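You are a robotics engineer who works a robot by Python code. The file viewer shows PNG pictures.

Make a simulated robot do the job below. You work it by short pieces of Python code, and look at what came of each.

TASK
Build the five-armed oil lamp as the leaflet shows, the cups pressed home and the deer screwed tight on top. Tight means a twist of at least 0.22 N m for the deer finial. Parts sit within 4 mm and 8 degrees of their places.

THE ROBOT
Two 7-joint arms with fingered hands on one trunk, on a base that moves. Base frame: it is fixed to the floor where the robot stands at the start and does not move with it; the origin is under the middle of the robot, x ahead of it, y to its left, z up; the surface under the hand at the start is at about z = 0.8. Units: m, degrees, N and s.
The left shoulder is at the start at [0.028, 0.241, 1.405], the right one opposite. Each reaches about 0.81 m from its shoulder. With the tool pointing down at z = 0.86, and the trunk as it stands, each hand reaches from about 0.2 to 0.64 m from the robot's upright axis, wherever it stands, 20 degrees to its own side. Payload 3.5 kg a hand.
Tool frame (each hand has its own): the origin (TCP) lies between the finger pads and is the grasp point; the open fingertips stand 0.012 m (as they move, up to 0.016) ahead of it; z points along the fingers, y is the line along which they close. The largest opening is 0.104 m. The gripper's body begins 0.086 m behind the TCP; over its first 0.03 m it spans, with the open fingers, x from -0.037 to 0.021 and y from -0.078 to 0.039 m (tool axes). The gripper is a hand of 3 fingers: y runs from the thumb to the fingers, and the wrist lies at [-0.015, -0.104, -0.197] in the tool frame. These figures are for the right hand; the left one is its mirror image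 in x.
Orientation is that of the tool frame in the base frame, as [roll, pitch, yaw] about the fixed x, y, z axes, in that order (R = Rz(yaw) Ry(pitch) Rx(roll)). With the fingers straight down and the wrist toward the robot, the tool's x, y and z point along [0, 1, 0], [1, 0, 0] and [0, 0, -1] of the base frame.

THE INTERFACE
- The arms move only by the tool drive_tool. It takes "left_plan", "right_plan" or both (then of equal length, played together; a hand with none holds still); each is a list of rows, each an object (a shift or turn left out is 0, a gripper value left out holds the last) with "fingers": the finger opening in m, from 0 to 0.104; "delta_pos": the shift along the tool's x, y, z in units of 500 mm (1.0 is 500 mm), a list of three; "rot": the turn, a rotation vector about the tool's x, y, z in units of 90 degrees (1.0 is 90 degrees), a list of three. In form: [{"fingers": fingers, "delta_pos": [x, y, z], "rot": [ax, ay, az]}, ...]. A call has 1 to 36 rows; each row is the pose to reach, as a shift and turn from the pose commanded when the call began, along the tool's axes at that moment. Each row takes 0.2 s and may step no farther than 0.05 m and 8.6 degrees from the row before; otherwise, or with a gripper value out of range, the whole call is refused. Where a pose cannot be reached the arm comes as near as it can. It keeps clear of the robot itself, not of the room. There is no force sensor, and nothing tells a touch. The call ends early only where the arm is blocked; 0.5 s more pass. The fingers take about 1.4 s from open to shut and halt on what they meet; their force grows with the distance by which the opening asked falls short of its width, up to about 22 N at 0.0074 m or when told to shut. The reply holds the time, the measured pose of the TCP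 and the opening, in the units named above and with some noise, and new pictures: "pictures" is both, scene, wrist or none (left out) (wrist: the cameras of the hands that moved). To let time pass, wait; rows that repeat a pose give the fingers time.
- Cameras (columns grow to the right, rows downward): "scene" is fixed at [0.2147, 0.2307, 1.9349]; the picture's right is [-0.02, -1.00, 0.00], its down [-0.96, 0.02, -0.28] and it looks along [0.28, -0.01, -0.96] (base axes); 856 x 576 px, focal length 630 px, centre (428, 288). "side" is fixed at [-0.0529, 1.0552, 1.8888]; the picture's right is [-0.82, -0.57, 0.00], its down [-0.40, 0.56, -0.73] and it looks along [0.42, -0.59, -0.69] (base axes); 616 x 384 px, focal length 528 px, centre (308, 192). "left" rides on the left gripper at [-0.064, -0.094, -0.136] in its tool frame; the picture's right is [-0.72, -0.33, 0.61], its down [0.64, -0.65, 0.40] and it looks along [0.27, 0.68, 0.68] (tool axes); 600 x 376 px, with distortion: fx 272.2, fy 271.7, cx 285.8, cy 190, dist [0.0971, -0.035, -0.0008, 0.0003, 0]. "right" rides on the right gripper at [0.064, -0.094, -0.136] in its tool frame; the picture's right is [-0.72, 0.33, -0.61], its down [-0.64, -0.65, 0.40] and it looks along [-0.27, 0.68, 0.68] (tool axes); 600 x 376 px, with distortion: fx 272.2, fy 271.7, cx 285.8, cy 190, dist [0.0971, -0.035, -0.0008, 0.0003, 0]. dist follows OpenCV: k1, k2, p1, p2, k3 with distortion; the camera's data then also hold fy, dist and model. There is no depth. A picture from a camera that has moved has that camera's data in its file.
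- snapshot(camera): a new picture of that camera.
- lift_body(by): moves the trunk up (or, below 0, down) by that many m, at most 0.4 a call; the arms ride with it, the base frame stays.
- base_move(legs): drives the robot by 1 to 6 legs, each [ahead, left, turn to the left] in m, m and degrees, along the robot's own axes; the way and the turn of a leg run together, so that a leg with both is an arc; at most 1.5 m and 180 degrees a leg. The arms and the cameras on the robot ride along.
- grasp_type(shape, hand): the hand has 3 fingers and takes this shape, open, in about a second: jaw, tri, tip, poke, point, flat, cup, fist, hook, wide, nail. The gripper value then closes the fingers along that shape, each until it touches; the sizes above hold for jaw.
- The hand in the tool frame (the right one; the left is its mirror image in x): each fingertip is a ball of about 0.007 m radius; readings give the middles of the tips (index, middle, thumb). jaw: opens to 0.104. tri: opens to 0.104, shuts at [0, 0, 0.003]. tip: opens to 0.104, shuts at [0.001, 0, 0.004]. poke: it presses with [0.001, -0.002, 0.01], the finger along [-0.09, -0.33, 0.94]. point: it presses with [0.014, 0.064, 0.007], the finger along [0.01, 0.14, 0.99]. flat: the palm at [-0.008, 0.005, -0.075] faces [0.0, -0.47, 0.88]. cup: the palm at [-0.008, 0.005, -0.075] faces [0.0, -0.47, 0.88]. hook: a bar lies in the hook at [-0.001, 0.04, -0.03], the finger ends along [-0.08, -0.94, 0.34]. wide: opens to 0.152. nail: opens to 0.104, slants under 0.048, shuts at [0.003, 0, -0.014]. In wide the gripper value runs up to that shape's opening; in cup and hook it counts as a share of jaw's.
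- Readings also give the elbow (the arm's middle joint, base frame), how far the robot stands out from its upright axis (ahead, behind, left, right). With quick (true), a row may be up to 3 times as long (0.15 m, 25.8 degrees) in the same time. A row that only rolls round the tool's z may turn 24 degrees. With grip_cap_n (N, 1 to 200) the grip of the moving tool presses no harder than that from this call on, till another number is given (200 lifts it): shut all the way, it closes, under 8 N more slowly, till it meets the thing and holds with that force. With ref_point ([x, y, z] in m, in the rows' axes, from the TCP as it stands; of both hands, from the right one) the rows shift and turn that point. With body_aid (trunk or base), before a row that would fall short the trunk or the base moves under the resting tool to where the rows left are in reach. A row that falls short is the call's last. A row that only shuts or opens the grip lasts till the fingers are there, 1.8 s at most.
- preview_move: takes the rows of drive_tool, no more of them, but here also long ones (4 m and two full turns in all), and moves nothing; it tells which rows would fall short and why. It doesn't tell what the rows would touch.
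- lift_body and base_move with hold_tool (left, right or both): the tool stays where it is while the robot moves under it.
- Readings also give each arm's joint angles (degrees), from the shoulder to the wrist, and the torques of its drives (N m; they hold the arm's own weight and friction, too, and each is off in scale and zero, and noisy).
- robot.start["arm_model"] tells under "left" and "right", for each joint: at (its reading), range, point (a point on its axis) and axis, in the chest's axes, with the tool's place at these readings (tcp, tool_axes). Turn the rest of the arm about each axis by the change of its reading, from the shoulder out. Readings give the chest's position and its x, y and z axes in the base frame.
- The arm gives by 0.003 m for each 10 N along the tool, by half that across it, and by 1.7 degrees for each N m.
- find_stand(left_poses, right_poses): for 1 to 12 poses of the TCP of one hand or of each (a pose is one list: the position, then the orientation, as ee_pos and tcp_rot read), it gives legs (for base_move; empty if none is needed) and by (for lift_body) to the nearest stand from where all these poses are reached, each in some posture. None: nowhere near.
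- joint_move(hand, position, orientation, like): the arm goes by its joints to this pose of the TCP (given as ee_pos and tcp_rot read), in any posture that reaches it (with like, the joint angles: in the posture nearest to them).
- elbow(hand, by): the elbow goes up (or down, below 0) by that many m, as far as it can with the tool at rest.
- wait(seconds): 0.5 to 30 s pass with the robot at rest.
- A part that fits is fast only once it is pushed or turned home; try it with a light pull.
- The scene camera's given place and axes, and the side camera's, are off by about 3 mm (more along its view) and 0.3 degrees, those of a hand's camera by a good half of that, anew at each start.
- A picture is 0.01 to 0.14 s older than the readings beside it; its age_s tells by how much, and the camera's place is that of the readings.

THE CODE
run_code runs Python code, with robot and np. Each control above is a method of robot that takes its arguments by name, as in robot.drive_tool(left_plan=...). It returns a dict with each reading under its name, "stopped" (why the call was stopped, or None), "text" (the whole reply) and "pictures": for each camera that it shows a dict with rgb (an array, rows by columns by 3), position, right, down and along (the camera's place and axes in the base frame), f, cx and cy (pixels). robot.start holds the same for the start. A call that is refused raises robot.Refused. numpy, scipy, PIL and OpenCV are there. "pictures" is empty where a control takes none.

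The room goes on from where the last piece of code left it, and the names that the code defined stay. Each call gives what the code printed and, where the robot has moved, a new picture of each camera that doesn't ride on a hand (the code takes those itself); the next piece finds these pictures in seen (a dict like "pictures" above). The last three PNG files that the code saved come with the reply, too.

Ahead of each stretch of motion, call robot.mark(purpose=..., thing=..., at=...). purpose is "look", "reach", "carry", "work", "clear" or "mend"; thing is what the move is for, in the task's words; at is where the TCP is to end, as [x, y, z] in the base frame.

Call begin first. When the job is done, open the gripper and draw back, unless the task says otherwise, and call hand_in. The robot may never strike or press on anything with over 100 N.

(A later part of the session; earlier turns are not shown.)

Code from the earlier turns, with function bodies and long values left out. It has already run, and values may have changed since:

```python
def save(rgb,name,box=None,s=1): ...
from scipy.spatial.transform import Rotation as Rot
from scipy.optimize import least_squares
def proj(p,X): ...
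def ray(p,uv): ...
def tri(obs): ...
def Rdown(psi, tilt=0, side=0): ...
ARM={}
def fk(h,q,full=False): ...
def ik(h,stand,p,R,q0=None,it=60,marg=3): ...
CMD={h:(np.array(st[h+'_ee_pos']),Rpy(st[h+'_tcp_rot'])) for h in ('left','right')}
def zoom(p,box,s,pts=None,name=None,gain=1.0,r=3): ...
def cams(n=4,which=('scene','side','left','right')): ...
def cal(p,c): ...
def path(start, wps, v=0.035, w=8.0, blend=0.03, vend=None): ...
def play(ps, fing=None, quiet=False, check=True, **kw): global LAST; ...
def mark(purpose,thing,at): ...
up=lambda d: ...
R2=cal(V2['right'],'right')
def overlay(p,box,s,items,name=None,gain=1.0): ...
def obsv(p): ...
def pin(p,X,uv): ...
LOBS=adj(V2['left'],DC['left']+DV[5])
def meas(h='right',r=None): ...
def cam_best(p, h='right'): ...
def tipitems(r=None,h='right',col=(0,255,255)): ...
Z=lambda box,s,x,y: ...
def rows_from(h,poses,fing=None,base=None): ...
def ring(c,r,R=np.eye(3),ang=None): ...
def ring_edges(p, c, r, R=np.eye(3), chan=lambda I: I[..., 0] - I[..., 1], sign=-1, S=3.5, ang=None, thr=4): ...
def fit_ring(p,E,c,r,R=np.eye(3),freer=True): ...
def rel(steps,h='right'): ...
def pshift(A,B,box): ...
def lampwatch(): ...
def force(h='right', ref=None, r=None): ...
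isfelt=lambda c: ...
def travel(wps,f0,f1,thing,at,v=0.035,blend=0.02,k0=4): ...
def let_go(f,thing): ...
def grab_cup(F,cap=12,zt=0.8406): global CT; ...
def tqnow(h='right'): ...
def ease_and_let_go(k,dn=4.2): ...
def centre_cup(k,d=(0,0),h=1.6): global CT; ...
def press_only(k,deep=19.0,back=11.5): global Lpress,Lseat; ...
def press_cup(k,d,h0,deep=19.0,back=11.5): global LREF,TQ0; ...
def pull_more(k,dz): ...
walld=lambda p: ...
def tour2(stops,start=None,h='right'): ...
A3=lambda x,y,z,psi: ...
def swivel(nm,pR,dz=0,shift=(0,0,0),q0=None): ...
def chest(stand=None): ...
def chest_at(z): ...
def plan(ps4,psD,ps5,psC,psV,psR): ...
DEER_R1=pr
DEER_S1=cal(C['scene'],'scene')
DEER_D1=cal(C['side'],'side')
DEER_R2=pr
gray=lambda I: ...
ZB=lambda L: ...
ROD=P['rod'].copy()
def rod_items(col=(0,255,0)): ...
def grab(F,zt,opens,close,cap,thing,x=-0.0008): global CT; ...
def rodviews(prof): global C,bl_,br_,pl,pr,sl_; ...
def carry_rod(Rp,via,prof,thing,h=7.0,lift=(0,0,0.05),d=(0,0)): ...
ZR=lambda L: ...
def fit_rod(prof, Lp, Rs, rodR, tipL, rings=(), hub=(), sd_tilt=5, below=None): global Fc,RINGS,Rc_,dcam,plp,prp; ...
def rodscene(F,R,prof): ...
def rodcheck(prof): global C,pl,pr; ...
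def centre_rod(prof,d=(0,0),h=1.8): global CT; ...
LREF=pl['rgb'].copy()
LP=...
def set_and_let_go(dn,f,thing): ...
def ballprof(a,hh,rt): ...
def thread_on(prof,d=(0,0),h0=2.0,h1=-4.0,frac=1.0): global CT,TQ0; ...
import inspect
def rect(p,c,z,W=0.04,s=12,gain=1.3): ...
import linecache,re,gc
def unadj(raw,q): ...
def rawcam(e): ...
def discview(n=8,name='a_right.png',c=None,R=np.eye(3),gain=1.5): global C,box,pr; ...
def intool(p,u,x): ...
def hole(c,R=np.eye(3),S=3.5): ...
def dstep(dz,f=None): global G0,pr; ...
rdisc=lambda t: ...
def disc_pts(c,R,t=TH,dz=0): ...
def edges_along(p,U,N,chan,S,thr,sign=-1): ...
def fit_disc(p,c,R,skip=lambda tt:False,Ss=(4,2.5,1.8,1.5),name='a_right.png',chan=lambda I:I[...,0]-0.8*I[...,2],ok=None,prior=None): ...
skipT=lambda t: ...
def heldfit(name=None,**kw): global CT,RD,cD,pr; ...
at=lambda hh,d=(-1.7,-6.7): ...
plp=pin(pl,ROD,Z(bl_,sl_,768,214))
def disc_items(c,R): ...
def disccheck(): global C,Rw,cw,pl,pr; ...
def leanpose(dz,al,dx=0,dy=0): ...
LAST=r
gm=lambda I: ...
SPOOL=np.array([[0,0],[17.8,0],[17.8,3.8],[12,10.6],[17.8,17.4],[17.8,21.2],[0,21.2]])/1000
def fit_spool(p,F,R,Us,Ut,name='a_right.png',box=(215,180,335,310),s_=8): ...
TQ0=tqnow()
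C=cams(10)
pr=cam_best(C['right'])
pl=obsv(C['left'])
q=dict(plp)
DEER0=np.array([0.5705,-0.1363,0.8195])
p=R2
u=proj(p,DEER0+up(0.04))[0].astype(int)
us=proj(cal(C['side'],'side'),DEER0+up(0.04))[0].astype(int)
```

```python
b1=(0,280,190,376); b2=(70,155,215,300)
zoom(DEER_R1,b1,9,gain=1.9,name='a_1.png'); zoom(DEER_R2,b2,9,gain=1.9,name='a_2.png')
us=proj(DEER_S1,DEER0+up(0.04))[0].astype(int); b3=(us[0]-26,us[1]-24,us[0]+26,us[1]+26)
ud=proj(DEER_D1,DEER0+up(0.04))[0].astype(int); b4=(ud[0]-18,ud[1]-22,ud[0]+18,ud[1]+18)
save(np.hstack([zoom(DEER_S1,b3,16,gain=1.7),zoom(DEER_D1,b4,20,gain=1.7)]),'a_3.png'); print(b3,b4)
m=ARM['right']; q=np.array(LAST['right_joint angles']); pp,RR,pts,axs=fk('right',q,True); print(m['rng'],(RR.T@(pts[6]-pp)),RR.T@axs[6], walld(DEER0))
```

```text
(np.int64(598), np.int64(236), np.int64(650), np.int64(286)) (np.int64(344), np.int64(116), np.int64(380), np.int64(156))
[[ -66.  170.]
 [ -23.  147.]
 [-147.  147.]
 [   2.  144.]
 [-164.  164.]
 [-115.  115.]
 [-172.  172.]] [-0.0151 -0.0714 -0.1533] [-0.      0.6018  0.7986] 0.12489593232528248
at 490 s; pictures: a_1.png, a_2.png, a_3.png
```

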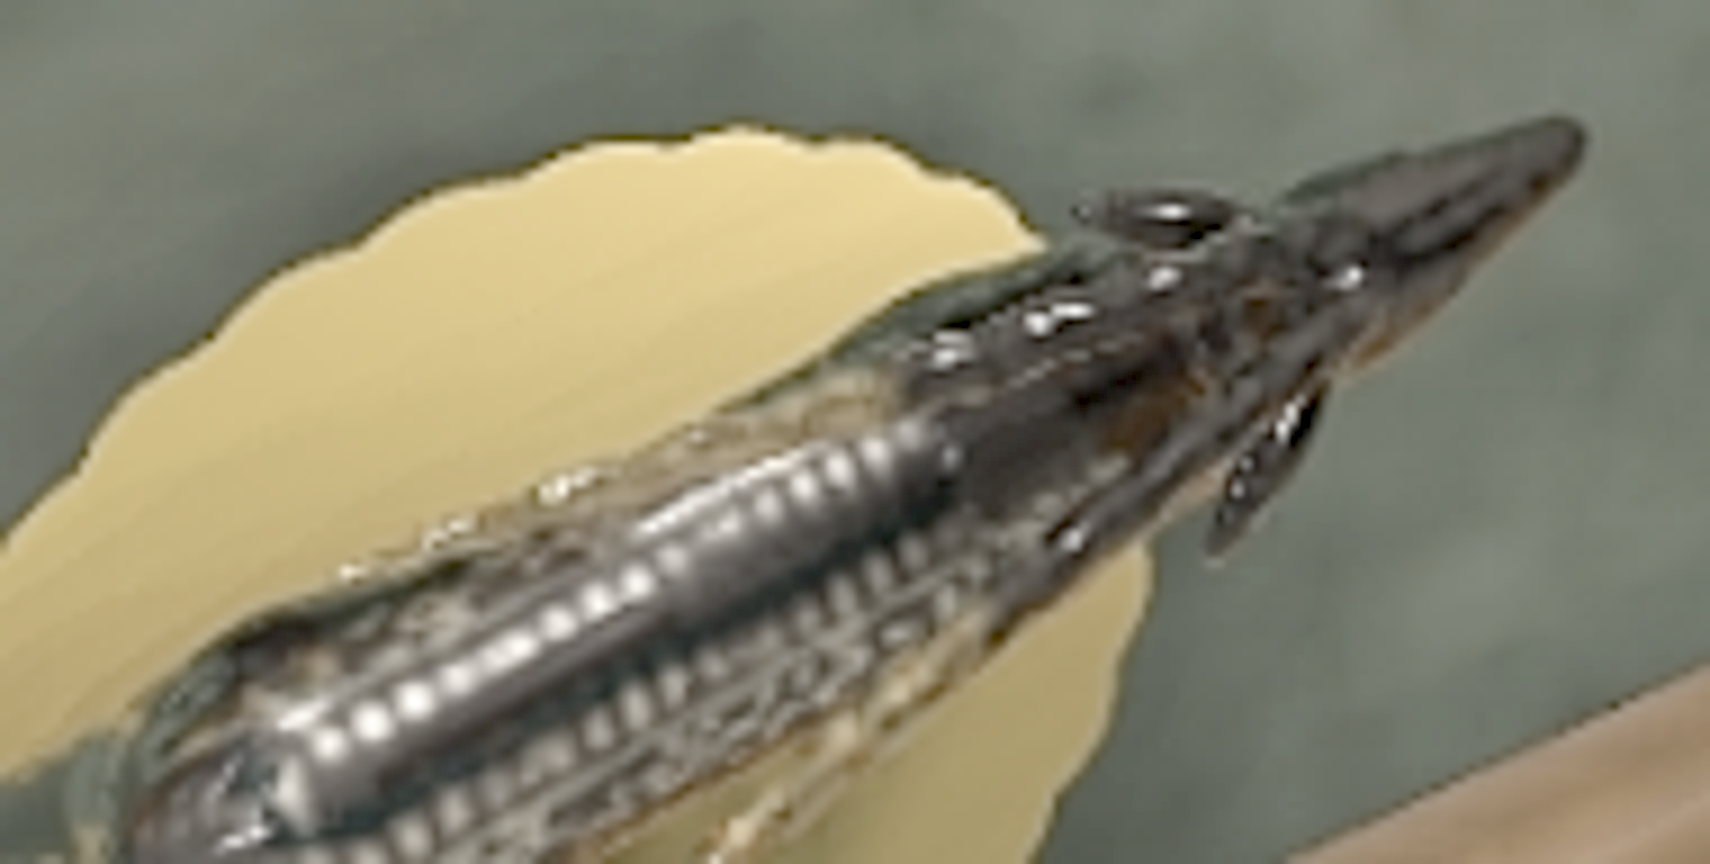

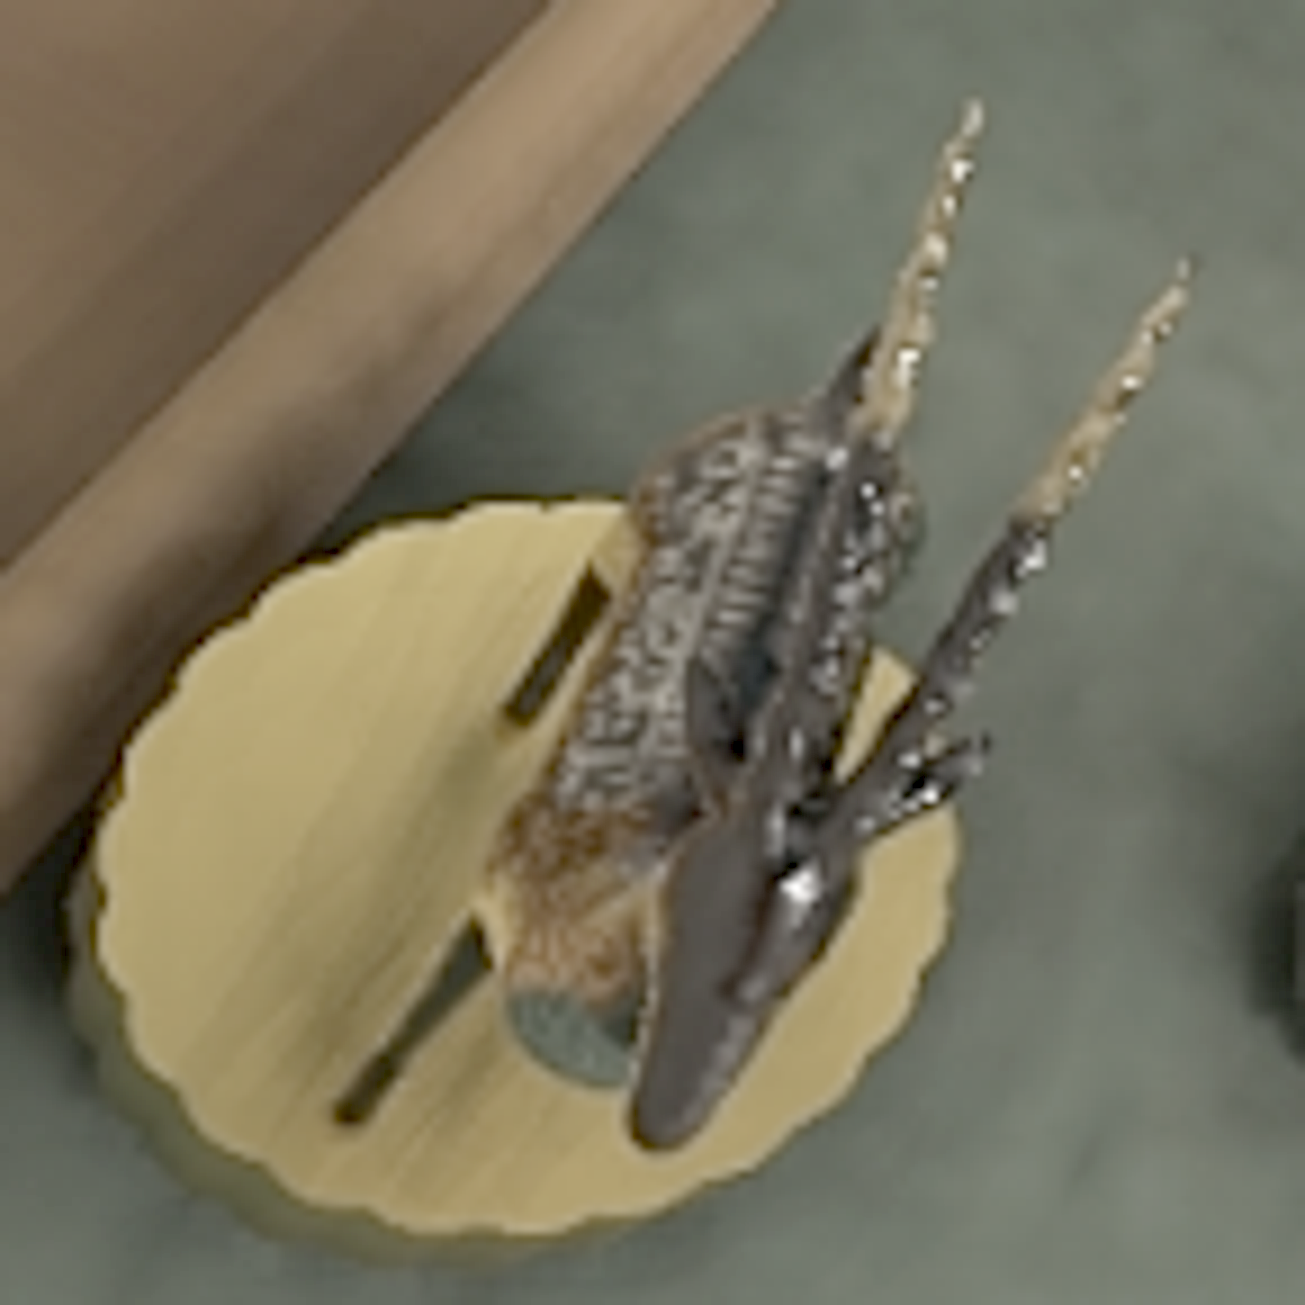

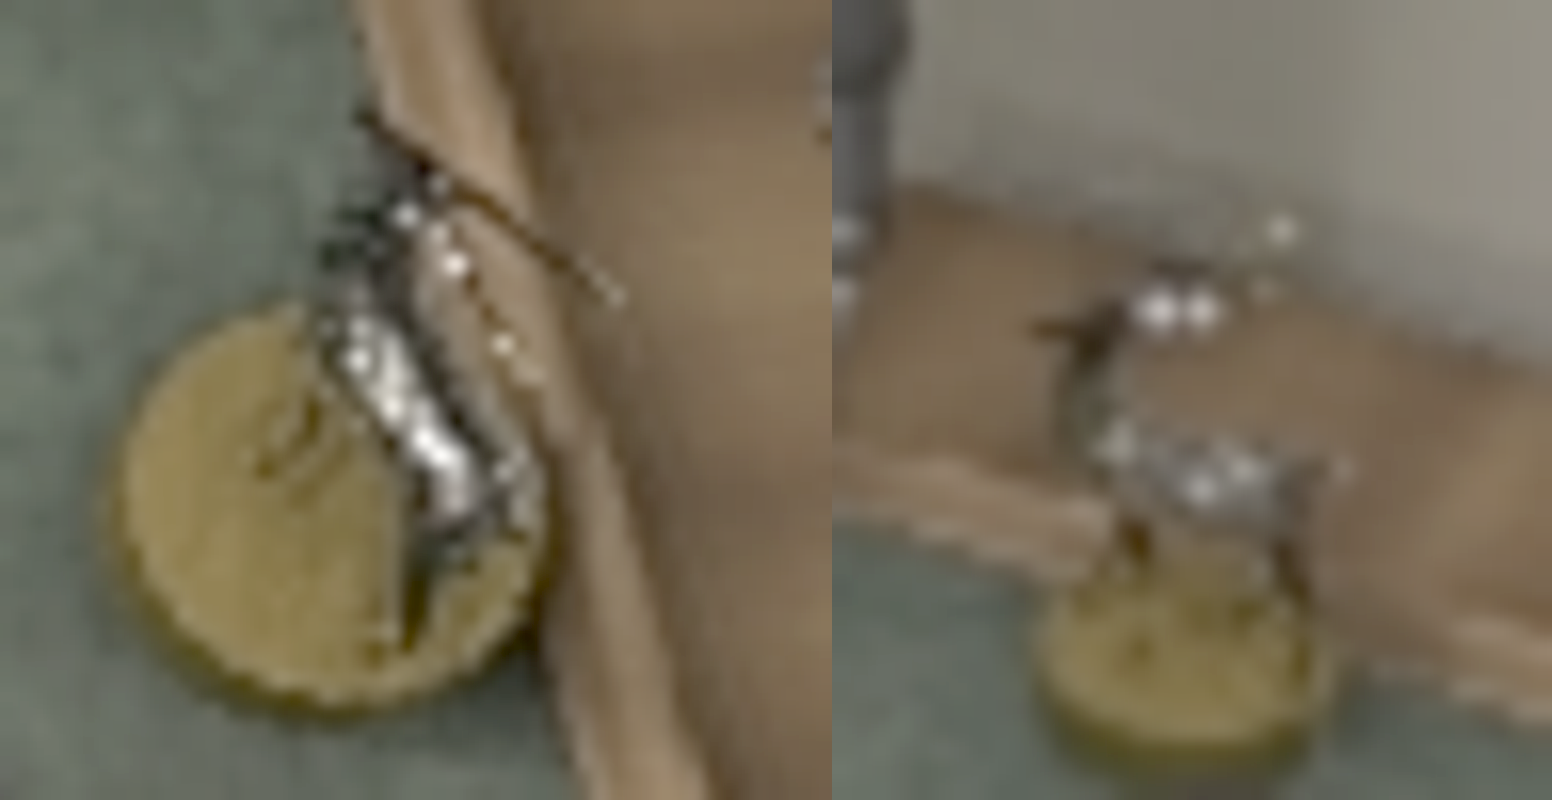

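```python
V1=lambda x,y:(DEER_R1,Z(b1,9,x,y)); V2_=lambda x,y:(DEER_R2,Z(b2,9,x,y)); V3=lambda x,y:(DEER_S1,Z(b3,16,x,y)); V4=lambda x,y:(DEER_D1,Z(b4,20,x-832,y))
Eb2=ring_edges(DEER_R2,DEER0,0.0245,chan=lambda I:I[...,0],S=4,ang=np.arange(0,360,3.),thr=8); Eb1=ring_edges(DEER_R1,DEER0,0.0245,chan=lambda I:I[...,0],S=5,ang=np.arange(0,360,3.),thr=8)
Eb1=np.array([u for u in Eb1 if u[1]<374 and u[0]>1])
for z in (0.817,0.8195,0.822): print(z,fit_ring(DEER_R2,Eb2,np.r_[DEER0[:2],z],0.0245),fit_ring(DEER_R1,Eb1,np.r_[DEER0[:2],z],0.0245))
DP={}
for nm,ob in [('nose',[V1(1570,135),V2_(662,1130),V3(365,115),V4(1030,328)]),('earL',[V1(1080,210),V2_(985,745)]),('earR',[V1(1215,555),V2_(700,655)]),('hornR',[V2_(973,103),V3(622,300),V4(1281,228)]),('hornL',[V2_(1187,265),V3(540,385),V4(1265,290)]),('tail',[V2_(875,330),V4(1340,468)])]:
    DP[nm],e=tri(ob); print(nm,DP[nm].round(4),e.round(1))
# torso as a capsule
Tp=[V1(*u) for u in [(720,410),(600,490),(450,560),(620,835),(800,725),(950,640)]]+[V2_(*u) for u in [(615,610),(585,690),(550,780),(872,630),(850,720)]]+[V4(*u) for u in [(1180,433),(1240,448),(1180,512),(1230,527)]]
def torso(x):
    a_=np.radians(x[0]); u_=np.array([np.cos(a_),np.sin(a_),0]); c_=np.r_[DEER0[:2]+x[1]/1000*np.array([-u_[1],u_[0]]),x[2]]; o=[]
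    for p,uv in Tp:
        v=ray(p,uv); n=np.cross(v,u_); n/=np.linalg.norm(n); o.append(abs((c_-p['position'])@n)*1000-x[3])
    return np.array(o)
s=least_squares(torso,[25,0,0.853,7],x_scale=[1,1,0.001,1]); print(s.x,s.fun.round(1))
a_=np.radians(s.x[0]); Rd_=np.array([[np.cos(a_),-np.sin(a_),0],[np.sin(a_),np.cos(a_),0],[0,0,1]])
for k,v in DP.items(): print(k,(Rd_.T@(v-DEER0)*1000).round(1))
```

```text
0.817 (array([ 0.5674, -0.1351,  0.817 ]), np.float64(0.02420094418435504), np.float64(0.41477158695378546)) (array([ 0.5691, -0.1355,  0.817 ]), np.float64(0.024540080951338628), np.float64(0.24999492217769176))
0.8195 (array([ 0.5683, -0.1351,  0.8195]), np.float64(0.02387222813307226), np.float64(0.40956559830115924)) (array([ 0.569 , -0.1355,  0.8195]), np.float64(0.02420461290270449), np.float64(0.2466321777475286))
0.822 (array([ 0.5691, -0.1351,  0.822 ]), np.float64(0.023543510746881564), np.float64(0.4043642833658524)) (array([ 0.5688, -0.1356,  0.822 ]), np.float64(0.02386915234011567), np.float64(0.24284260899426133))
nose [ 0.5953 -0.124   0.8804] [ 0.2 -0.  -0.1 -0.2 -0.8  0.3  0.4  0.1]
earL [ 0.5761 -0.1248  0.8856] [-0.1 -0.4 -0.4 -0.3]
earR [ 0.581  -0.137   0.8866] [-0.2 -0.9 -0.8 -0.8]
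hornR [ 0.5634 -0.1442  0.9062] [ 0.1  0.4  1.3  0.6  0.5 -1.1]
hornL [ 0.558  -0.1331  0.8997] [-0.1 -0.1 -0.8 -0.3  0.8 -0.2]
tail [ 0.5493 -0.1429  0.862 ] [-0.   0.   0.1 -0. ]
[21.5829  1.8204  0.8558  6.3119] [ 0.4 -0.4 -0.3  0.3  0.1  0.2  0.1 -0.1 -0.3 -0.   0.5  0.4 -0.6 -0.6  0.6]
nose [27.6  2.3 60.9]
earL [ 9.5  8.6 66.1]
earR [ 9.5 -4.5 67.1]
hornR [-9.5 -4.7 86.7]
hornL [-10.5   7.6  80.2]
tail [-22.2   1.6  42.5]
at 490 s; pictures: none, as the robot has not moved
```

```python
DEER0=np.array([0.569,-0.1353,0.8205]); DH=21.6; TOR=np.r_[DEER0[:2],0.856]
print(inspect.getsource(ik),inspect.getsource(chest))
m=ARM['right']
def turnrange(z,tilt=0,q0=None):
    out=[]; start=(np.r_[ROD[:2],z],Rdown(110,tilt)); q=np.array(LAST['right_joint angles']) if q0 is None else q0
    for pp in path(CMD['right'],[start]): q,e,pts=ik('right',None,*pp,q,it=80,marg=2)
    for sg in (-1,1):
        qq=q.copy(); last=None
        for k in range(1,60):
            ps_i=110+sg*5*k; qq,e,pts=ik('right',None,start[0],Rdown(ps_i,tilt),qq,it=80,marg=2)
            if e>1e-3: break
            last=(ps_i,qq.round(0).tolist(),round(float(walld(pts[3])),3),pts[3].round(2).tolist())
        out.append(last)
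    return out
for zc in (None,1.25,1.305,1.36):
    CH=None if zc is None else chest_at(zc)
    for tl in (0,-15): print(zc,tl,*turnrange(1.078,tl),sep='\n     ')
CH=None
```

```text
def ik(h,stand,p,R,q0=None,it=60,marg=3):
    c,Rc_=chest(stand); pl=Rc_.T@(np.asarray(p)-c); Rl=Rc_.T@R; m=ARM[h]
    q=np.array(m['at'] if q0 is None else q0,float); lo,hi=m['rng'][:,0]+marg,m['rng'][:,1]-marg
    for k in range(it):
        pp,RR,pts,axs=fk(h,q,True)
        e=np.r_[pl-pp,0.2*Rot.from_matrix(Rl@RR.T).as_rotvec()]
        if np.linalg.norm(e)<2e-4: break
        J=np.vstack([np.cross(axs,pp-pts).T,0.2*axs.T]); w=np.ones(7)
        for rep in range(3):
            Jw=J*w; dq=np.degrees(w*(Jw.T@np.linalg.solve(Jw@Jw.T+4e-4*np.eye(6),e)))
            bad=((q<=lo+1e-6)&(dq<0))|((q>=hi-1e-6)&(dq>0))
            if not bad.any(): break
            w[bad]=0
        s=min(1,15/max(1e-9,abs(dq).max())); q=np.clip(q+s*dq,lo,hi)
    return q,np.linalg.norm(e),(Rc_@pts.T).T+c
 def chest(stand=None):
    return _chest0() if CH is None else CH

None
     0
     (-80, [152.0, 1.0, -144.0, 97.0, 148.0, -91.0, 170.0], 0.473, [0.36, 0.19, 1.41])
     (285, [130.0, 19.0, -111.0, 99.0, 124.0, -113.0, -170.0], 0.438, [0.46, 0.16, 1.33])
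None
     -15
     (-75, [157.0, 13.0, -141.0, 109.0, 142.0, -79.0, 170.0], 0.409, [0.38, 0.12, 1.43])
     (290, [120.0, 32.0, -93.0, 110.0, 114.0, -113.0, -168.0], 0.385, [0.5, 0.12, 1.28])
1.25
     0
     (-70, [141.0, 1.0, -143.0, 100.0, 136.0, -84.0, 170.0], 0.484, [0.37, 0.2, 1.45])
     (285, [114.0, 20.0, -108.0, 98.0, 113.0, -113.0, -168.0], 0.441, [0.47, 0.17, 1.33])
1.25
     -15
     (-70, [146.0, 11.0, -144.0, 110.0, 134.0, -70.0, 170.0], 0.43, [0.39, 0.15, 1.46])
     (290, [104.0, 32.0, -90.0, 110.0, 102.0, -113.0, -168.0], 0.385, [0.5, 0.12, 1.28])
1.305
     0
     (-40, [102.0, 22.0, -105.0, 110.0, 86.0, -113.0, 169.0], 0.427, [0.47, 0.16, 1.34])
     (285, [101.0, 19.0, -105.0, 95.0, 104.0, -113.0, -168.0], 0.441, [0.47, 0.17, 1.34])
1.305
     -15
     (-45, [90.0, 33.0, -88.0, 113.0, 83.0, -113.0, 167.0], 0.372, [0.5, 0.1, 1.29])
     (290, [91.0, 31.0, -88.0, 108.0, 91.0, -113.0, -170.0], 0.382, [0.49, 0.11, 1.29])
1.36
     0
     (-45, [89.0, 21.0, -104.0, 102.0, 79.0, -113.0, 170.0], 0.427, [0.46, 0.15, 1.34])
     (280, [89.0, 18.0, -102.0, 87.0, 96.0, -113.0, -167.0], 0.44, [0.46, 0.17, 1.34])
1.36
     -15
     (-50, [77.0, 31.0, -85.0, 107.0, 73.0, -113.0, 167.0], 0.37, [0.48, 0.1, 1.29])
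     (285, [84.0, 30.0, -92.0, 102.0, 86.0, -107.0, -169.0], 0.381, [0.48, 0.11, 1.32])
at 490 s; pictures: none, as the robot has not moved
```

```python
p0,R0=CMD['right']
for zc in (None,1.305):
  CH=None if zc is None else chest_at(zc)
  for psi,tl in [(111.6,-12),(111.6,-18),(111.6,-25),(-68.4,0),(-68.4,-15),(291.6,0),(291.6,-15)]:
    Rg=Rdown(psi,tl); pg=TOR-Rg@np.array([0,0,0.002]); print(zc,psi,tl,'camera wall %.3f'%walld(pg+Rg@np.array([0.064,-0.094,-0.136])))
    mid=[A3(0.50,0.2,1.06,110+(psi-110)*0.33),(np.array([0.58,0.0,0.99]),Rdown(110+(psi-110)*0.66,tl*0.6))]
    tour2([('hover',[(p0+up(0.05),R0)]+mid+[(pg-Rg[:,2]*0.085,Rg),(pg,Rg)])])
CH=None
```

```text
None 111.6 -12 camera wall 0.050
  hover  maxerr 0.2 marg 14 wall: elbow 0.060 wrist 0.070 [  78.  112. -101.   88.  127.  -66. -108.] elbow [ 0.36 -0.23  1.21] 21
None 111.6 -18 camera wall 0.066
  hover  maxerr 0.2 marg 14 wall: elbow 0.060 wrist 0.093 [  76.  113.  -99.   94.  119.  -62. -101.] elbow [ 0.36 -0.23  1.21] 21
None 111.6 -25 camera wall 0.085
  hover  maxerr 0.2 marg 14 wall: elbow 0.062 wrist 0.119 [ 74. 113. -96. 100. 109. -59. -91.] elbow [ 0.36 -0.23  1.22] 20
None -68.4 0 camera wall 0.232
  hover  maxerr 11.7 marg 2 wall: elbow 0.055 wrist 0.224 [  84.  112. -107.  123.   47.  -85.  134.] elbow [ 0.36 -0.23  1.2 ] 28
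None -68.4 -15 camera wall 0.195
  hover  maxerr 3.7 marg 2 wall: elbow 0.053 wrist 0.154 [  82.  117. -103.  116.   63.  -72.  119.] elbow [ 0.34 -0.24  1.21] 29
None 291.6 0 camera wall 0.232
  hover  maxerr 142.5 marg 2 wall: elbow 0.120 wrist 0.314 [  95.   87. -145.  128.   31. -103. -170.] elbow [ 0.45 -0.16  1.16] 29
None 291.6 -15 camera wall 0.195
  hover  maxerr 115.4 marg 2 wall: elbow 0.121 wrist 0.155 [-41. 145. -55. 116. -59.  -7. -65.] elbow [0.49 0.03 1.32] 29
1.305 111.6 -12 camera wall 0.050
  hover  maxerr 0.1 marg 13 wall: elbow 0.071 wrist 0.070 [  54.   90. -107.   70.  151.  -50. -127.] elbow [ 0.42 -0.19  1.28] 21
1.305 111.6 -18 camera wall 0.066
  hover  maxerr 0.1 marg 20 wall: elbow 0.070 wrist 0.093 [  54.   92. -104.   76.  138.  -44. -116.] elbow [ 0.41 -0.19  1.29] 21
1.305 111.6 -25 camera wall 0.085
  hover  maxerr 0.1 marg 20 wall: elbow 0.072 wrist 0.119 [  52.   93. -100.   83.  121.  -40. -100.] elbow [ 0.41 -0.2   1.29] 20
1.305 -68.4 0 camera wall 0.232
  hover  maxerr 0.1 marg 4 wall: elbow 0.068 wrist 0.224 [  54.   89. -104.  103.   44.  -69.  151.] elbow [ 0.42 -0.18  1.28] 28
1.305 -68.4 -15 camera wall 0.195
  hover  maxerr 0.1 marg 6 wall: elbow 0.061 wrist 0.155 [  56.   95. -105.   99.   58.  -51.  136.] elbow [ 0.41 -0.2   1.3 ] 29
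1.305 291.6 0 camera wall 0.232
  hover  maxerr 95.3 marg 2 wall: elbow 0.121 wrist 0.247 [  78.   79. -145.  107.   28.  -72. -170.] elbow [ 0.45 -0.15  1.26] 29
1.305 291.6 -15 camera wall 0.195
  hover  maxerr 113.7 marg 2 wall: elbow 0.100 wrist 0.155 [ -64.  128.  -28.   99.   46.  -12. -170.] elbow [ 0.5  -0.04  1.35] 29
at 490 s; pictures: none, as the robot has not moved
```

```python
print('closest so far',sorted([round(float(walld(fk_pts)),3) for fk_pts in [LAST['right_elbow']]]))
Rg=Rdown(111.6,-14); pg=TOR-Rg@np.array([0,0,0.002])
for nm,mid in [('direct',[A3(0.50,0.2,1.06,111),(np.array([0.56,-0.03,0.98]),Rdown(111,-10))]),
               ('far',[A3(0.56,0.18,1.06,111),(np.array([0.64,-0.02,0.98]),Rdown(111,-14))]),
               ('far low',[A3(0.58,0.18,1.05,111),(np.array([0.64,0.0,0.94]),Rdown(111,-14))]),
               ('psi',[A3(0.52,0.18,1.06,135),(np.array([0.58,-0.03,0.98]),Rdown(145,-14))]),
               ('psi-',[A3(0.52,0.18,1.06,90),(np.array([0.58,-0.03,0.98]),Rdown(80,-14))]),
               ('tilt',[(np.array([0.52,0.18,1.06]),Rdown(111,-20)),(np.array([0.58,-0.03,0.98]),Rdown(111,-30))])]:
    tour2([(nm,[(p0+up(0.05),R0)]+mid+[(pg+up(0.075),Rg),(pg,Rg)])])
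swivel('deer',(pg,Rg))
```

```text
closest so far [0.224]
  direct maxerr 0.2 marg 14 wall: elbow 0.060 wrist 0.078 [  78.  112. -101.   90.  124.  -65. -106.] elbow [ 0.36 -0.23  1.21] 21
  far    maxerr 0.2 marg 14 wall: elbow 0.062 wrist 0.078 [  75.  112.  -99.   90.  126.  -64. -106.] elbow [ 0.36 -0.23  1.21] 23
  far low maxerr 0.2 marg 14 wall: elbow 0.064 wrist 0.078 [  72.  112.  -98.   90.  127.  -63. -107.] elbow [ 0.37 -0.22  1.22] 23
  psi    maxerr 0.2 marg 14 wall: elbow 0.062 wrist 0.078 [  74.  112.  -99.   90.  126.  -63. -107.] elbow [ 0.36 -0.23  1.21] 22
  psi-   maxerr 0.2 marg 14 wall: elbow 0.058 wrist 0.078 [  84.  113. -104.   90.  121.  -67. -104.] elbow [ 0.36 -0.23  1.2 ] 22
  tilt   maxerr 0.2 marg 14 wall: elbow 0.057 wrist 0.078 [  87.  113. -105.   90.  120.  -68. -104.] elbow [ 0.35 -0.23  1.19] 21
deer
    elbow [ 0.33 -0.19  1.01] wall 0.110 [ 159.  133. -122.   90.   76. -111.  -98.]
    elbow [ 0.33 -0.22  1.06] wall 0.082 [ 144.  126. -123.   90.   88.  -99.  -96.]
    elbow [ 0.33 -0.23  1.11] wall 0.065 [ 127.  121. -120.   90.   99.  -87.  -97.]
    elbow [ 0.34 -0.24  1.15] wall 0.058 [ 109.  116. -115.   90.  109.  -77.  -99.]
    elbow [ 0.35 -0.23  1.19] wall 0.060 [  91.  113. -107.   90.  118.  -69. -103.]
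    elbow [ 0.37 -0.22  1.22] wall 0.069 [  69.  112.  -96.   90.  129.  -62. -108.]
    elbow [ 0.38 -0.21  1.25] wall 0.080 [  51.  111.  -86.   90.  138.  -56. -114.]
    elbow [ 0.4  -0.19  1.27] wall 0.094 [  33.  112.  -77.   90.  149.  -52. -121.]
at 490 s; pictures: none, as the robot has not moved
```

```python
def nullmove(q,pR,dq1):
    q=np.array(q,float); tgt=q[0]+dq1
    for i in range(200):
        pp,RR,pt,axs=fk('right',q,True); J=np.vstack([np.cross(axs,pp-pt).T,0.2*axs.T]); nv=np.linalg.svd(J)[2][-1]; nv*=np.sign(nv[0]*dq1)
        q,e,pts=ik('right',None,*pR,q+1.5*nv,it=30,marg=2)
        if (q[0]-tgt)*np.sign(dq1)>=0: break
    return q,pts[3]
def tour3(q,start,stops):
    cur=start
    for nm,wps in stops:
        emax=0; we=ww=9; mg=99
        for pp in path(cur,wps):
            q,e,pts=ik('right',None,*pp,q,it=80,marg=2); emax=max(emax,e); we=min(we,walld(pts[3])); ww=min(ww,walld(pts[5])); mg=min(mg,np.minimum(q-m['rng'][:,0],m['rng'][:,1]-q).min())
        print('  %-6s maxerr %.1f marg %.0f wall: elbow %.3f wrist %.3f'%(nm,emax*1000,mg,we,ww),q.round(0),'elbow',pts[3].round(2)); cur=wps[-1]
    return q
Pz=lambda z,psi,tl=0:(np.r_[ROD[:2],z],Rdown(psi,tl))
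stops=[('deer',[A3(0.57,0.18,1.06,111),(np.array([0.62,-0.02,0.96]),Rdown(111,-14)),(pg+up(0.07),Rg),(pg,Rg)]),
       ('rod',[(pg+up(0.06),Rg),(np.array([0.60,0.0,0.98]),Rg),(np.array([0.52,0.2,1.11]),Rg),Pz(1.12,110,-14),Pz(1.085,110,-14)]),
       ('turn',[Pz(1.085,20,-14),Pz(1.085,-50,-14)]),('back',[Pz(1.085,30),Pz(1.085,130),Pz(1.085,200)]),('turn',[Pz(1.085,110),Pz(1.085,20)]),('back',[Pz(1.085,110),Pz(1.085,200)])]
st=(p0+up(0.05),R0)
for zc,dq1 in [(None,0),(None,-20),(None,-35),(1.27,0),(1.305,0),(1.35,0)]:
    CH=None if zc is None else chest_at(zc)
    s0=st if zc is None else (p0+up(zc-1.185),R0)
    q,e,pts=ik('right',None,*s0,np.array(LAST['right_joint angles']),it=80,marg=2); el=pts[3]
    if dq1: q,el2=nullmove(q,s0,dq1); print('elbow',el.round(3),el2.round(3))
    print(zc,dq1,q.round(0)); tour3(q,s0,stops)
CH=None
```

```text
None 0 [ 91.  62. -63. 128.  98. -69.  -0.]
  deer   maxerr 0.1 marg 16 wall: elbow 0.063 wrist 0.078 [  74.  112.  -99.   90.  126.  -63. -107.] elbow [ 0.36 -0.23  1.21]
  rod    maxerr 0.1 marg 15 wall: elbow 0.063 wrist 0.078 [ 92.  46. -57. 118.  98. -94.   5.] elbow [0.53 0.05 1.17]
  turn   maxerr 0.2 marg 2 wall: elbow 0.308 wrist 0.551 [ 130.   31. -103.  113.  113. -106.  170.] elbow [0.49 0.11 1.32]
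  back   maxerr 0.1 marg 4 wall: elbow 0.226 wrist 0.501 [ 107.   36.  -84.   91.  135. -106.  -93.] elbow [0.52 0.1  1.23]
  turn   maxerr 0.2 marg 5 wall: elbow 0.225 wrist 0.501 [ 134.   39. -102.  136.   83.  -95.  116.] elbow [0.49 0.06 1.32]
  back   maxerr 0.1 marg 5 wall: elbow 0.225 wrist 0.501 [ 109.   36.  -86.   91.  136. -105.  -94.] elbow [0.52 0.1  1.23]
elbow [ 0.519 -0.03   1.173] [0.517 0.001 1.11 ]
None -20 [ 71.  52. -38. 128.  91. -84.   1.]
  deer   maxerr 0.2 marg 16 wall: elbow 0.082 wrist 0.078 [  47.  112.  -84.   90.  140.  -55. -115.] elbow [ 0.39 -0.21  1.25]
  rod    maxerr 0.1 marg 2 wall: elbow 0.082 wrist 0.078 [-19. 145.  36. 118. 141. -44. -24.] elbow [0.44 0.02 1.4 ]
  turn   maxerr 12.2 marg 2 wall: elbow 0.292 wrist 0.551 [ -59.  145.   88.  114.  108. -113.  170.] elbow [0.51 0.1  1.28]
  back   maxerr 10.5 marg 2 wall: elbow 0.228 wrist 0.501 [ -64.  144.   83.   91.  141. -101.  -98.] elbow [0.51 0.1  1.26]
  turn   maxerr 0.2 marg 2 wall: elbow 0.222 wrist 0.501 [-32. 145.  63. 136.  88. -82. 117.] elbow [0.46 0.05 1.37]
  back   maxerr 0.1 marg 2 wall: elbow 0.222 wrist 0.501 [ -64.  144.   83.   91.  141. -101.  -98.] elbow [0.51 0.1  1.26]
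elbow [ 0.519 -0.03   1.173] [0.476 0.093 1.02 ]
None -35 [  56.   27.  -12.  128.   79. -114.   -2.]
  deer   maxerr 0.2 marg 2 wall: elbow 0.089 wrist 0.078 [ -28.   50.   57.   90.   82. -105.  -96.] elbow [ 0.33 -0.2   1.03]
  rod    maxerr 0.1 marg 3 wall: elbow 0.090 wrist 0.078 [-27. 138.  47. 118. 129. -51. -14.] elbow [0.47 0.01 1.36]
  turn   maxerr 12.2 marg 2 wall: elbow 0.284 wrist 0.551 [ -59.  145.   88.  114.  108. -113.  170.] elbow [0.51 0.1  1.28]
  back   maxerr 10.5 marg 2 wall: elbow 0.228 wrist 0.501 [ -64.  144.   83.   91.  141. -101.  -98.] elbow [0.51 0.1  1.26]
  turn   maxerr 0.2 marg 2 wall: elbow 0.222 wrist 0.501 [-32. 145.  63. 136.  88. -82. 117.] elbow [0.46 0.05 1.37]
  back   maxerr 0.1 marg 2 wall: elbow 0.222 wrist 0.501 [ -64.  144.   83.   91.  141. -101.  -98.] elbow [0.51 0.1  1.26]
1.27 0 [ 82.  62. -68. 126.  92. -63.  -5.]
  deer   maxerr 0.1 marg 18 wall: elbow 0.070 wrist 0.078 [  58.   98. -103.   79.  140.  -50. -118.] elbow [ 0.41 -0.2   1.27]
  rod    maxerr 0.2 marg 26 wall: elbow 0.070 wrist 0.078 [ 80.  49. -65. 118.  88. -84.  -0.] elbow [0.51 0.02 1.22]
  turn   maxerr 0.2 marg 2 wall: elbow 0.285 wrist 0.551 [ 123.   28. -116.  113.  105.  -93.  170.] elbow [0.47 0.11 1.39]
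  back   maxerr 0.2 marg 3 wall: elbow 0.235 wrist 0.501 [ 108.   34. -107.   88.  137.  -92. -108.] elbow [0.5  0.1  1.32]
  turn   maxerr 0.2 marg 5 wall: elbow 0.238 wrist 0.501 [ 132.   32. -125.  136.   70.  -78.  126.] elbow [0.47 0.08 1.42]
  back   maxerr 0.2 marg 5 wall: elbow 0.242 wrist 0.501 [ 109.   33. -109.   88.  138.  -91. -109.] elbow [0.5  0.1  1.33]
1.305 0 [ 81.  61. -69. 124.  92. -63.  -6.]
  deer   maxerr 0.2 marg 17 wall: elbow 0.076 wrist 0.078 [  48.   91. -100.   72.  147.  -47. -124.] elbow [ 0.42 -0.19  1.28]
  rod    maxerr 0.2 marg 19 wall: elbow 0.077 wrist 0.078 [ 75.  49. -68. 116.  84. -79.  -3.] elbow [0.5  0.01 1.25]
  turn   maxerr 4.8 marg 2 wall: elbow 0.279 wrist 0.551 [  93.   32.  -89.  111.   86. -113.  170.] elbow [0.49 0.11 1.3 ]
  back   maxerr 0.7 marg 2 wall: elbow 0.226 wrist 0.501 [  95.   34.  -97.   85.  127.  -95. -106.] elbow [0.5  0.1  1.31]
  turn   maxerr 0.2 marg 7 wall: elbow 0.228 wrist 0.501 [ 103.   39. -105.  134.   57.  -96.  119.] elbow [0.5  0.07 1.34]
  back   maxerr 0.2 marg 7 wall: elbow 0.229 wrist 0.501 [  98.   34. -100.   85.  129.  -93. -108.] elbow [0.5  0.1  1.32]
1.35 0 [ 80.  60. -70. 122.  92. -63.  -7.]
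  deer   maxerr 0.2 marg 12 wall: elbow 0.087 wrist 0.078 [  35.   82.  -93.   61.  152.  -47. -129.] elbow [ 0.42 -0.17  1.29]
  rod    maxerr 0.2 marg 13 wall: elbow 0.087 wrist 0.078 [ 71.  48. -73. 113.  80. -73.  -6.] elbow [0.49 0.01 1.28]
  turn   maxerr 0.1 marg 2 wall: elbow 0.273 wrist 0.551 [  82.   31.  -87.  108.   77. -113.  169.] elbow [0.48 0.1  1.3 ]
  back   maxerr 0.2 marg 2 wall: elbow 0.235 wrist 0.501 [  92.   31. -103.   80.  127.  -91. -112.] elbow [0.48 0.1  1.34]
  turn   maxerr 0.2 marg 11 wall: elbow 0.241 wrist 0.501 [  95.   38. -108.  130.   48.  -93.  119.] elbow [0.49 0.07 1.35]
  back   maxerr 0.2 marg 11 wall: elbow 0.242 wrist 0.501 [  94.   31. -106.   80.  129.  -89. -114.] elbow [0.48 0.11 1.35]
at 490 s; pictures: none, as the robot has not moved
```

```python
p0,R0=CMD['right']; mark('clear','black spool',p0+up(0.045))
play({'right':rel([(0,0,10),(0,0,28),(0,0,45)])},check=False)
mark('reach','deer finial',pg)
r=robot.lift_body(by=0.13,hold_tool='both'); LAST=r; print(r['text'])
```

```text
right t 490.7 pos [0.4126 0.3246 1.0663] err mm [ 2.9 -3.4  0. ] rot err [-0.09  0.11 -0.18] w 0.0509 elbow [0.5184, -0.0383, 1.17] q [89.6, 62.4, -62.4, 128.3, 97.7, -69.0, -1.3] tq [9.37, 0.34, 4.97, 0.1, 0.16, 0.58, 0.21] chest z 1.1851 
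time: 493.3
left_ee_pos: [0.2299, 0.428, 0.9155]
left_tcp_rot: [166.7, 44.8, 108.2]
left_width: 0.0172
left_shape: jaw
left_fingertips: [[-0.0056, 0.0174, 0.0037], [0.0112, 0.017, 0.0038], [0.0015, -0.0181, 0.0032]]
left_joint angles: [-6.3, 26.5, -26.4, 114.7, 52.3, -36.8, 14.0]
left_joint torques: [3.61, 1.75, 1.98, 5.44, 0.23, 0.5, 0.01]
left_elbow: [-0.2251, 0.45, 1.0372]
right_ee_pos: [0.4122, 0.3265, 1.066]
right_tcp_rot: [178.1, 2.4, -160.2]
right_width: 0.0511
right_shape: jaw
right_fingertips: [[0.0063, 0.033, 0.0041], [-0.0111, 0.0331, 0.0041], [0.0, -0.0345, 0.0032]]
right_joint angles: [71.9, 61.3, -75.5, 122.4, 82.5, -52.8, -9.3]
right_joint torques: [9.87, 2.82, 5.24, 1.86, 0.26, 0.57, 0.23]
right_elbow: [0.4887, -0.0528, 1.2551]
trunk travel left (down, up): [-0.41, 0.344]
robot x, y, heading: [0.0061, 0.1708, 42.8]
stands out: [0.446, 0.24, 0.434, 0.559]
chest position: [0.024, 0.1838, 1.314]
chest axes: [[0.7313, 0.6796, -0.0577], [-0.6808, 0.7325, 0.0], [0.0423, 0.0393, 0.9983]]
at 493 s; pictures: scene, side
```

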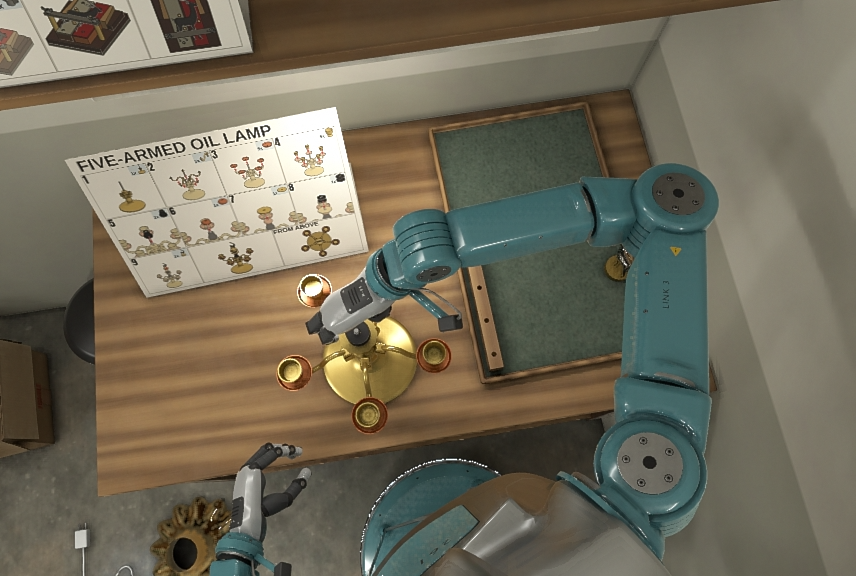

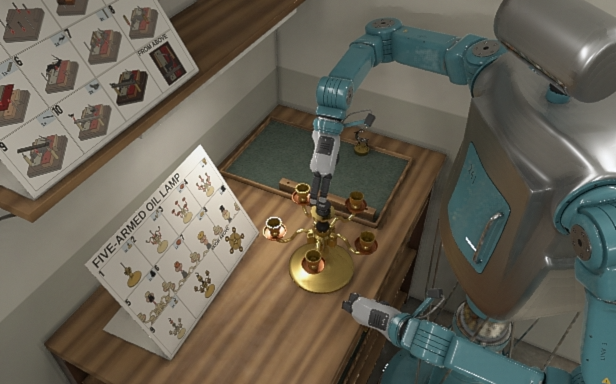

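```python
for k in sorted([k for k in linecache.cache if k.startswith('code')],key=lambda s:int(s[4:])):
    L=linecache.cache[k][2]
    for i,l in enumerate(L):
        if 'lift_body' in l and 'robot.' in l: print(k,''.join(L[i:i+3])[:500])
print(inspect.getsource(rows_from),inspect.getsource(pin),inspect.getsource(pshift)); print(LP)
print(CMD['right'][0],meas('right')[0],CMD['left'][0],meas('left')[0])
C=cams(10); print({k:pshift(LREF,C['left']['rgb'],b).round(2).tolist() for k,b in LP.items()})
p0,R0=CMD['right']; tour3(np.array(LAST['right_joint angles']),CMD['right'],stops)
zoom(C['left'],(365,0,505,100),11,name='a_left.png',gain=1.5)
```

```text
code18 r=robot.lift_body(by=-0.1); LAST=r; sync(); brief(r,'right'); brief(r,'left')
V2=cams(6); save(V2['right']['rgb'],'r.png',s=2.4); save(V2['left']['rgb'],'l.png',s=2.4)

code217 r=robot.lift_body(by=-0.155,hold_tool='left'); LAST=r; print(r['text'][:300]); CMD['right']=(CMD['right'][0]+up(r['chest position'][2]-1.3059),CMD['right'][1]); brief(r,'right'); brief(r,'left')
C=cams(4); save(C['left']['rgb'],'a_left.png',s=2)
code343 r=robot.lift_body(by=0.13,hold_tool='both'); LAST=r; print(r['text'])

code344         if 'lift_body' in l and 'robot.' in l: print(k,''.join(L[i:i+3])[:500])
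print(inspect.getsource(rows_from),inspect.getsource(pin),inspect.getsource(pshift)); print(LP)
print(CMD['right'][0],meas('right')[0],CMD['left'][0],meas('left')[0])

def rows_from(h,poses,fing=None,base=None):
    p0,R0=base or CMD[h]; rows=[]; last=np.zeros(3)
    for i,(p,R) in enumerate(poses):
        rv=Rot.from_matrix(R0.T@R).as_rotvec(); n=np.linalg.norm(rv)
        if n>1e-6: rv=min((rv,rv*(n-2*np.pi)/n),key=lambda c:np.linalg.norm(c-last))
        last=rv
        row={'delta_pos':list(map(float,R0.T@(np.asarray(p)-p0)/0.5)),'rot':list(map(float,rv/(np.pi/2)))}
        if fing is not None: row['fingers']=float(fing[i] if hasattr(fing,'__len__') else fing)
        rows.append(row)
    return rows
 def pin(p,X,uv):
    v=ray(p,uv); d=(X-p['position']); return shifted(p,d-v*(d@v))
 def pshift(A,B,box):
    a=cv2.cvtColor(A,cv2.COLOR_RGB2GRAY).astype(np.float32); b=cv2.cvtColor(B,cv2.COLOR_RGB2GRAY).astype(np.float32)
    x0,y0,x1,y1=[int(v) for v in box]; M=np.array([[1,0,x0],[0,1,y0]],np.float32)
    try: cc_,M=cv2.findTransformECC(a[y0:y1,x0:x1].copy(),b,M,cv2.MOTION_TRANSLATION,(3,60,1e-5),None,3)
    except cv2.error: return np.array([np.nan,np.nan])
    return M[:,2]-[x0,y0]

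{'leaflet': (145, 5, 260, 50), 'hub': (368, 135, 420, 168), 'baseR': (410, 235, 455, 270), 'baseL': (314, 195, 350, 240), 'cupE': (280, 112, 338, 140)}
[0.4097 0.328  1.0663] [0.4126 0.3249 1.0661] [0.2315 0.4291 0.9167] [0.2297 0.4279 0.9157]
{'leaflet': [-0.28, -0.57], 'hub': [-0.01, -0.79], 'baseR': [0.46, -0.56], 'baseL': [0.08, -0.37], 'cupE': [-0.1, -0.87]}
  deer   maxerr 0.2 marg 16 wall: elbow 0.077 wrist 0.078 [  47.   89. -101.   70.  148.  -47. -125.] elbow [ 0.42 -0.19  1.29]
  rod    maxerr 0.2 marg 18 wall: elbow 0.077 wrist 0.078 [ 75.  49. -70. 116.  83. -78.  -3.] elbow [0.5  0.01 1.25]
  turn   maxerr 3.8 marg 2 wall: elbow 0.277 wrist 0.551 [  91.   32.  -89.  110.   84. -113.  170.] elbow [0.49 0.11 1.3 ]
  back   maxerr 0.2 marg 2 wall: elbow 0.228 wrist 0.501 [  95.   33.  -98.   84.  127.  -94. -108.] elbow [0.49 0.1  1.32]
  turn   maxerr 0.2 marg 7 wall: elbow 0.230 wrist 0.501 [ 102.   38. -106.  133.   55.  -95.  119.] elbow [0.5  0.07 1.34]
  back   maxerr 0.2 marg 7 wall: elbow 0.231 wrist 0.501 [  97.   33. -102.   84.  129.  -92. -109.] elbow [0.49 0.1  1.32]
at 493 s; pictures: a_left.png
```

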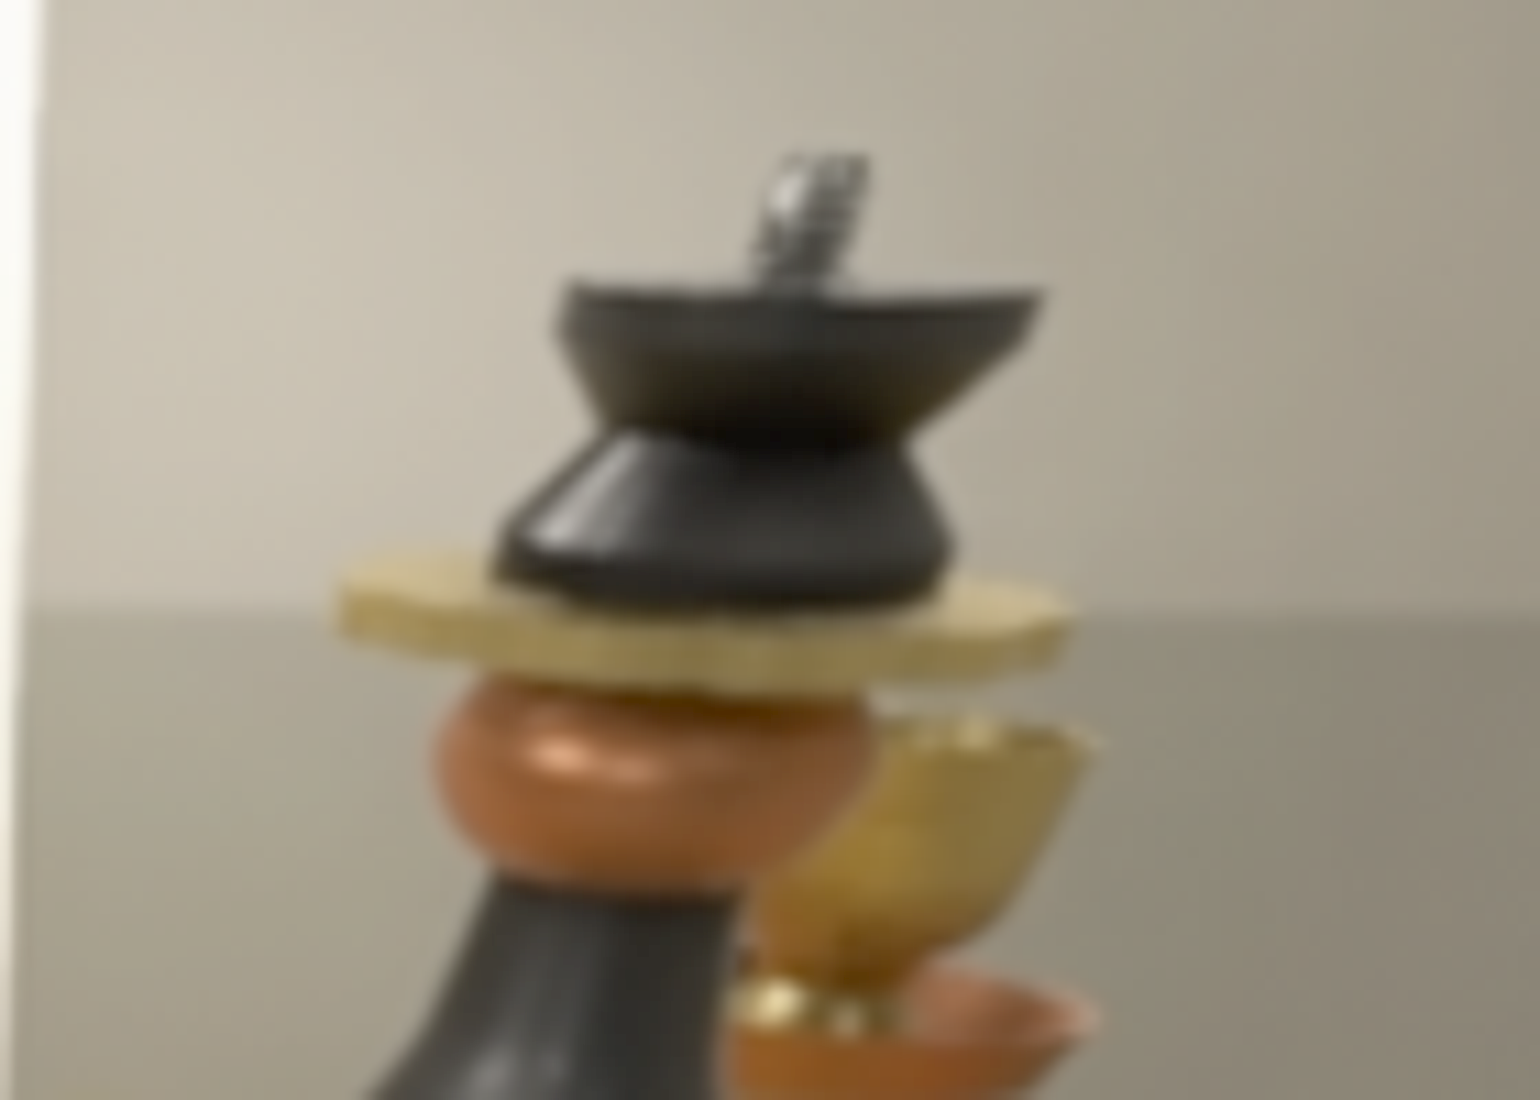

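```python
LREF=C['left']['rgb'].copy(); TIPL=Z((365,0),11,830,155); LOBS_OLD=LOBS; LOBS=pin(dict(LOBS,rgb=LREF),ROD,TIPL); plp=LOBS
Rd_=Rot.from_euler('z',DH,degrees=True).as_matrix()
DEERPTS=np.array([(27.6,0,60),(9.5,6.5,66),(9.5,-6.5,66),(-10,6.2,83),(-10,-6.2,83),(0,4,77),(0,-4,77),(15,0,65),(-22,0,42),(-15,0,35.5),(0,0,35.5),(12,0,35.5),(17,0,48)])/1000
wps=[A3(0.56,0.18,1.06,111),(np.array([0.61,-0.03,0.975]),Rdown(111,-14)),(pg+up(0.09),Rg),(pg+up(0.025),Rg)]
ps=path(CMD['right'],wps,v=0.035,w=8,blend=0.018); dense=path(CMD['right'],wps,v=0.035/4,w=2,blend=0.018)
tips=np.array([[0.006,0.034,0.004],[-0.011,0.034,0.004],[0,-0.035,0.003]]); W_=DEER0+DEERPTS@Rd_.T
print('min tip-deer gap',min(np.linalg.norm((p+tips@R.T)[:,None]-W_[None],axis=2).min() for p,R in dense)-0.007)
tour3(np.array(LAST['right_joint angles']),CMD['right'],[('deer',wps)])
r=travel(wps,0.052,0.054,'deer finial',pg,blend=0.018)
C=cams(10); pr=cam_best(C['right']); pl=obsv(C['left'])
def deer_items(c,R,col=(0,255,255)):
    cap=lambda a_,b_,r_:np.vstack([ring(c+R@np.array(e)/1000,r_/1000,R@Rx) for e in (a_,b_) for Rx in (np.eye(3),Rot.from_euler('y',90,degrees=True).as_matrix(),Rot.from_euler('x',90,degrees=True).as_matrix())])
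    return [(col,[ring(c,0.024,R),ring(c-R[:,2]*TB,0.024,R),cap((-12,0,35.5),(10,0,35.5),6.3)]+[cap(e*1000,e*1000,1) for e in DEERPTS[:5]],99)]
TB=0.0115; box=(170,150,370,330); overlay(pr,box,6,deer_items(DEER0,Rd_)+tipitems(),'a_right.png',gain=1.6); save(pr['rgb'],'a_big.png',s=2)
```

```text
min tip-deer gap 0.0190747704739473
  deer   maxerr 0.2 marg 21 wall: elbow 0.071 wrist 0.078 [  52.   94. -101.   75.  143.  -49. -120.] elbow [ 0.41 -0.2   1.3 ]
right t 497.5 pos [ 0.5703 -0.1364  0.8823] err mm [ 1.5 -1.6 -0.6] rot err [ 0.27  0.05 -0.  ] w 0.0531 elbow [0.413, -0.1965, 1.3013] q [49.9, 92.8, -99.7, 73.3, 144.6, -49.3, -121.5] tq [2.5, 11.34, 3.12, -0.75, 0.24, -0.2, 0.21] chest z 1.3138 
19 rows
at 498 s; pictures: scene, side, a_right.png, a_big.png
```

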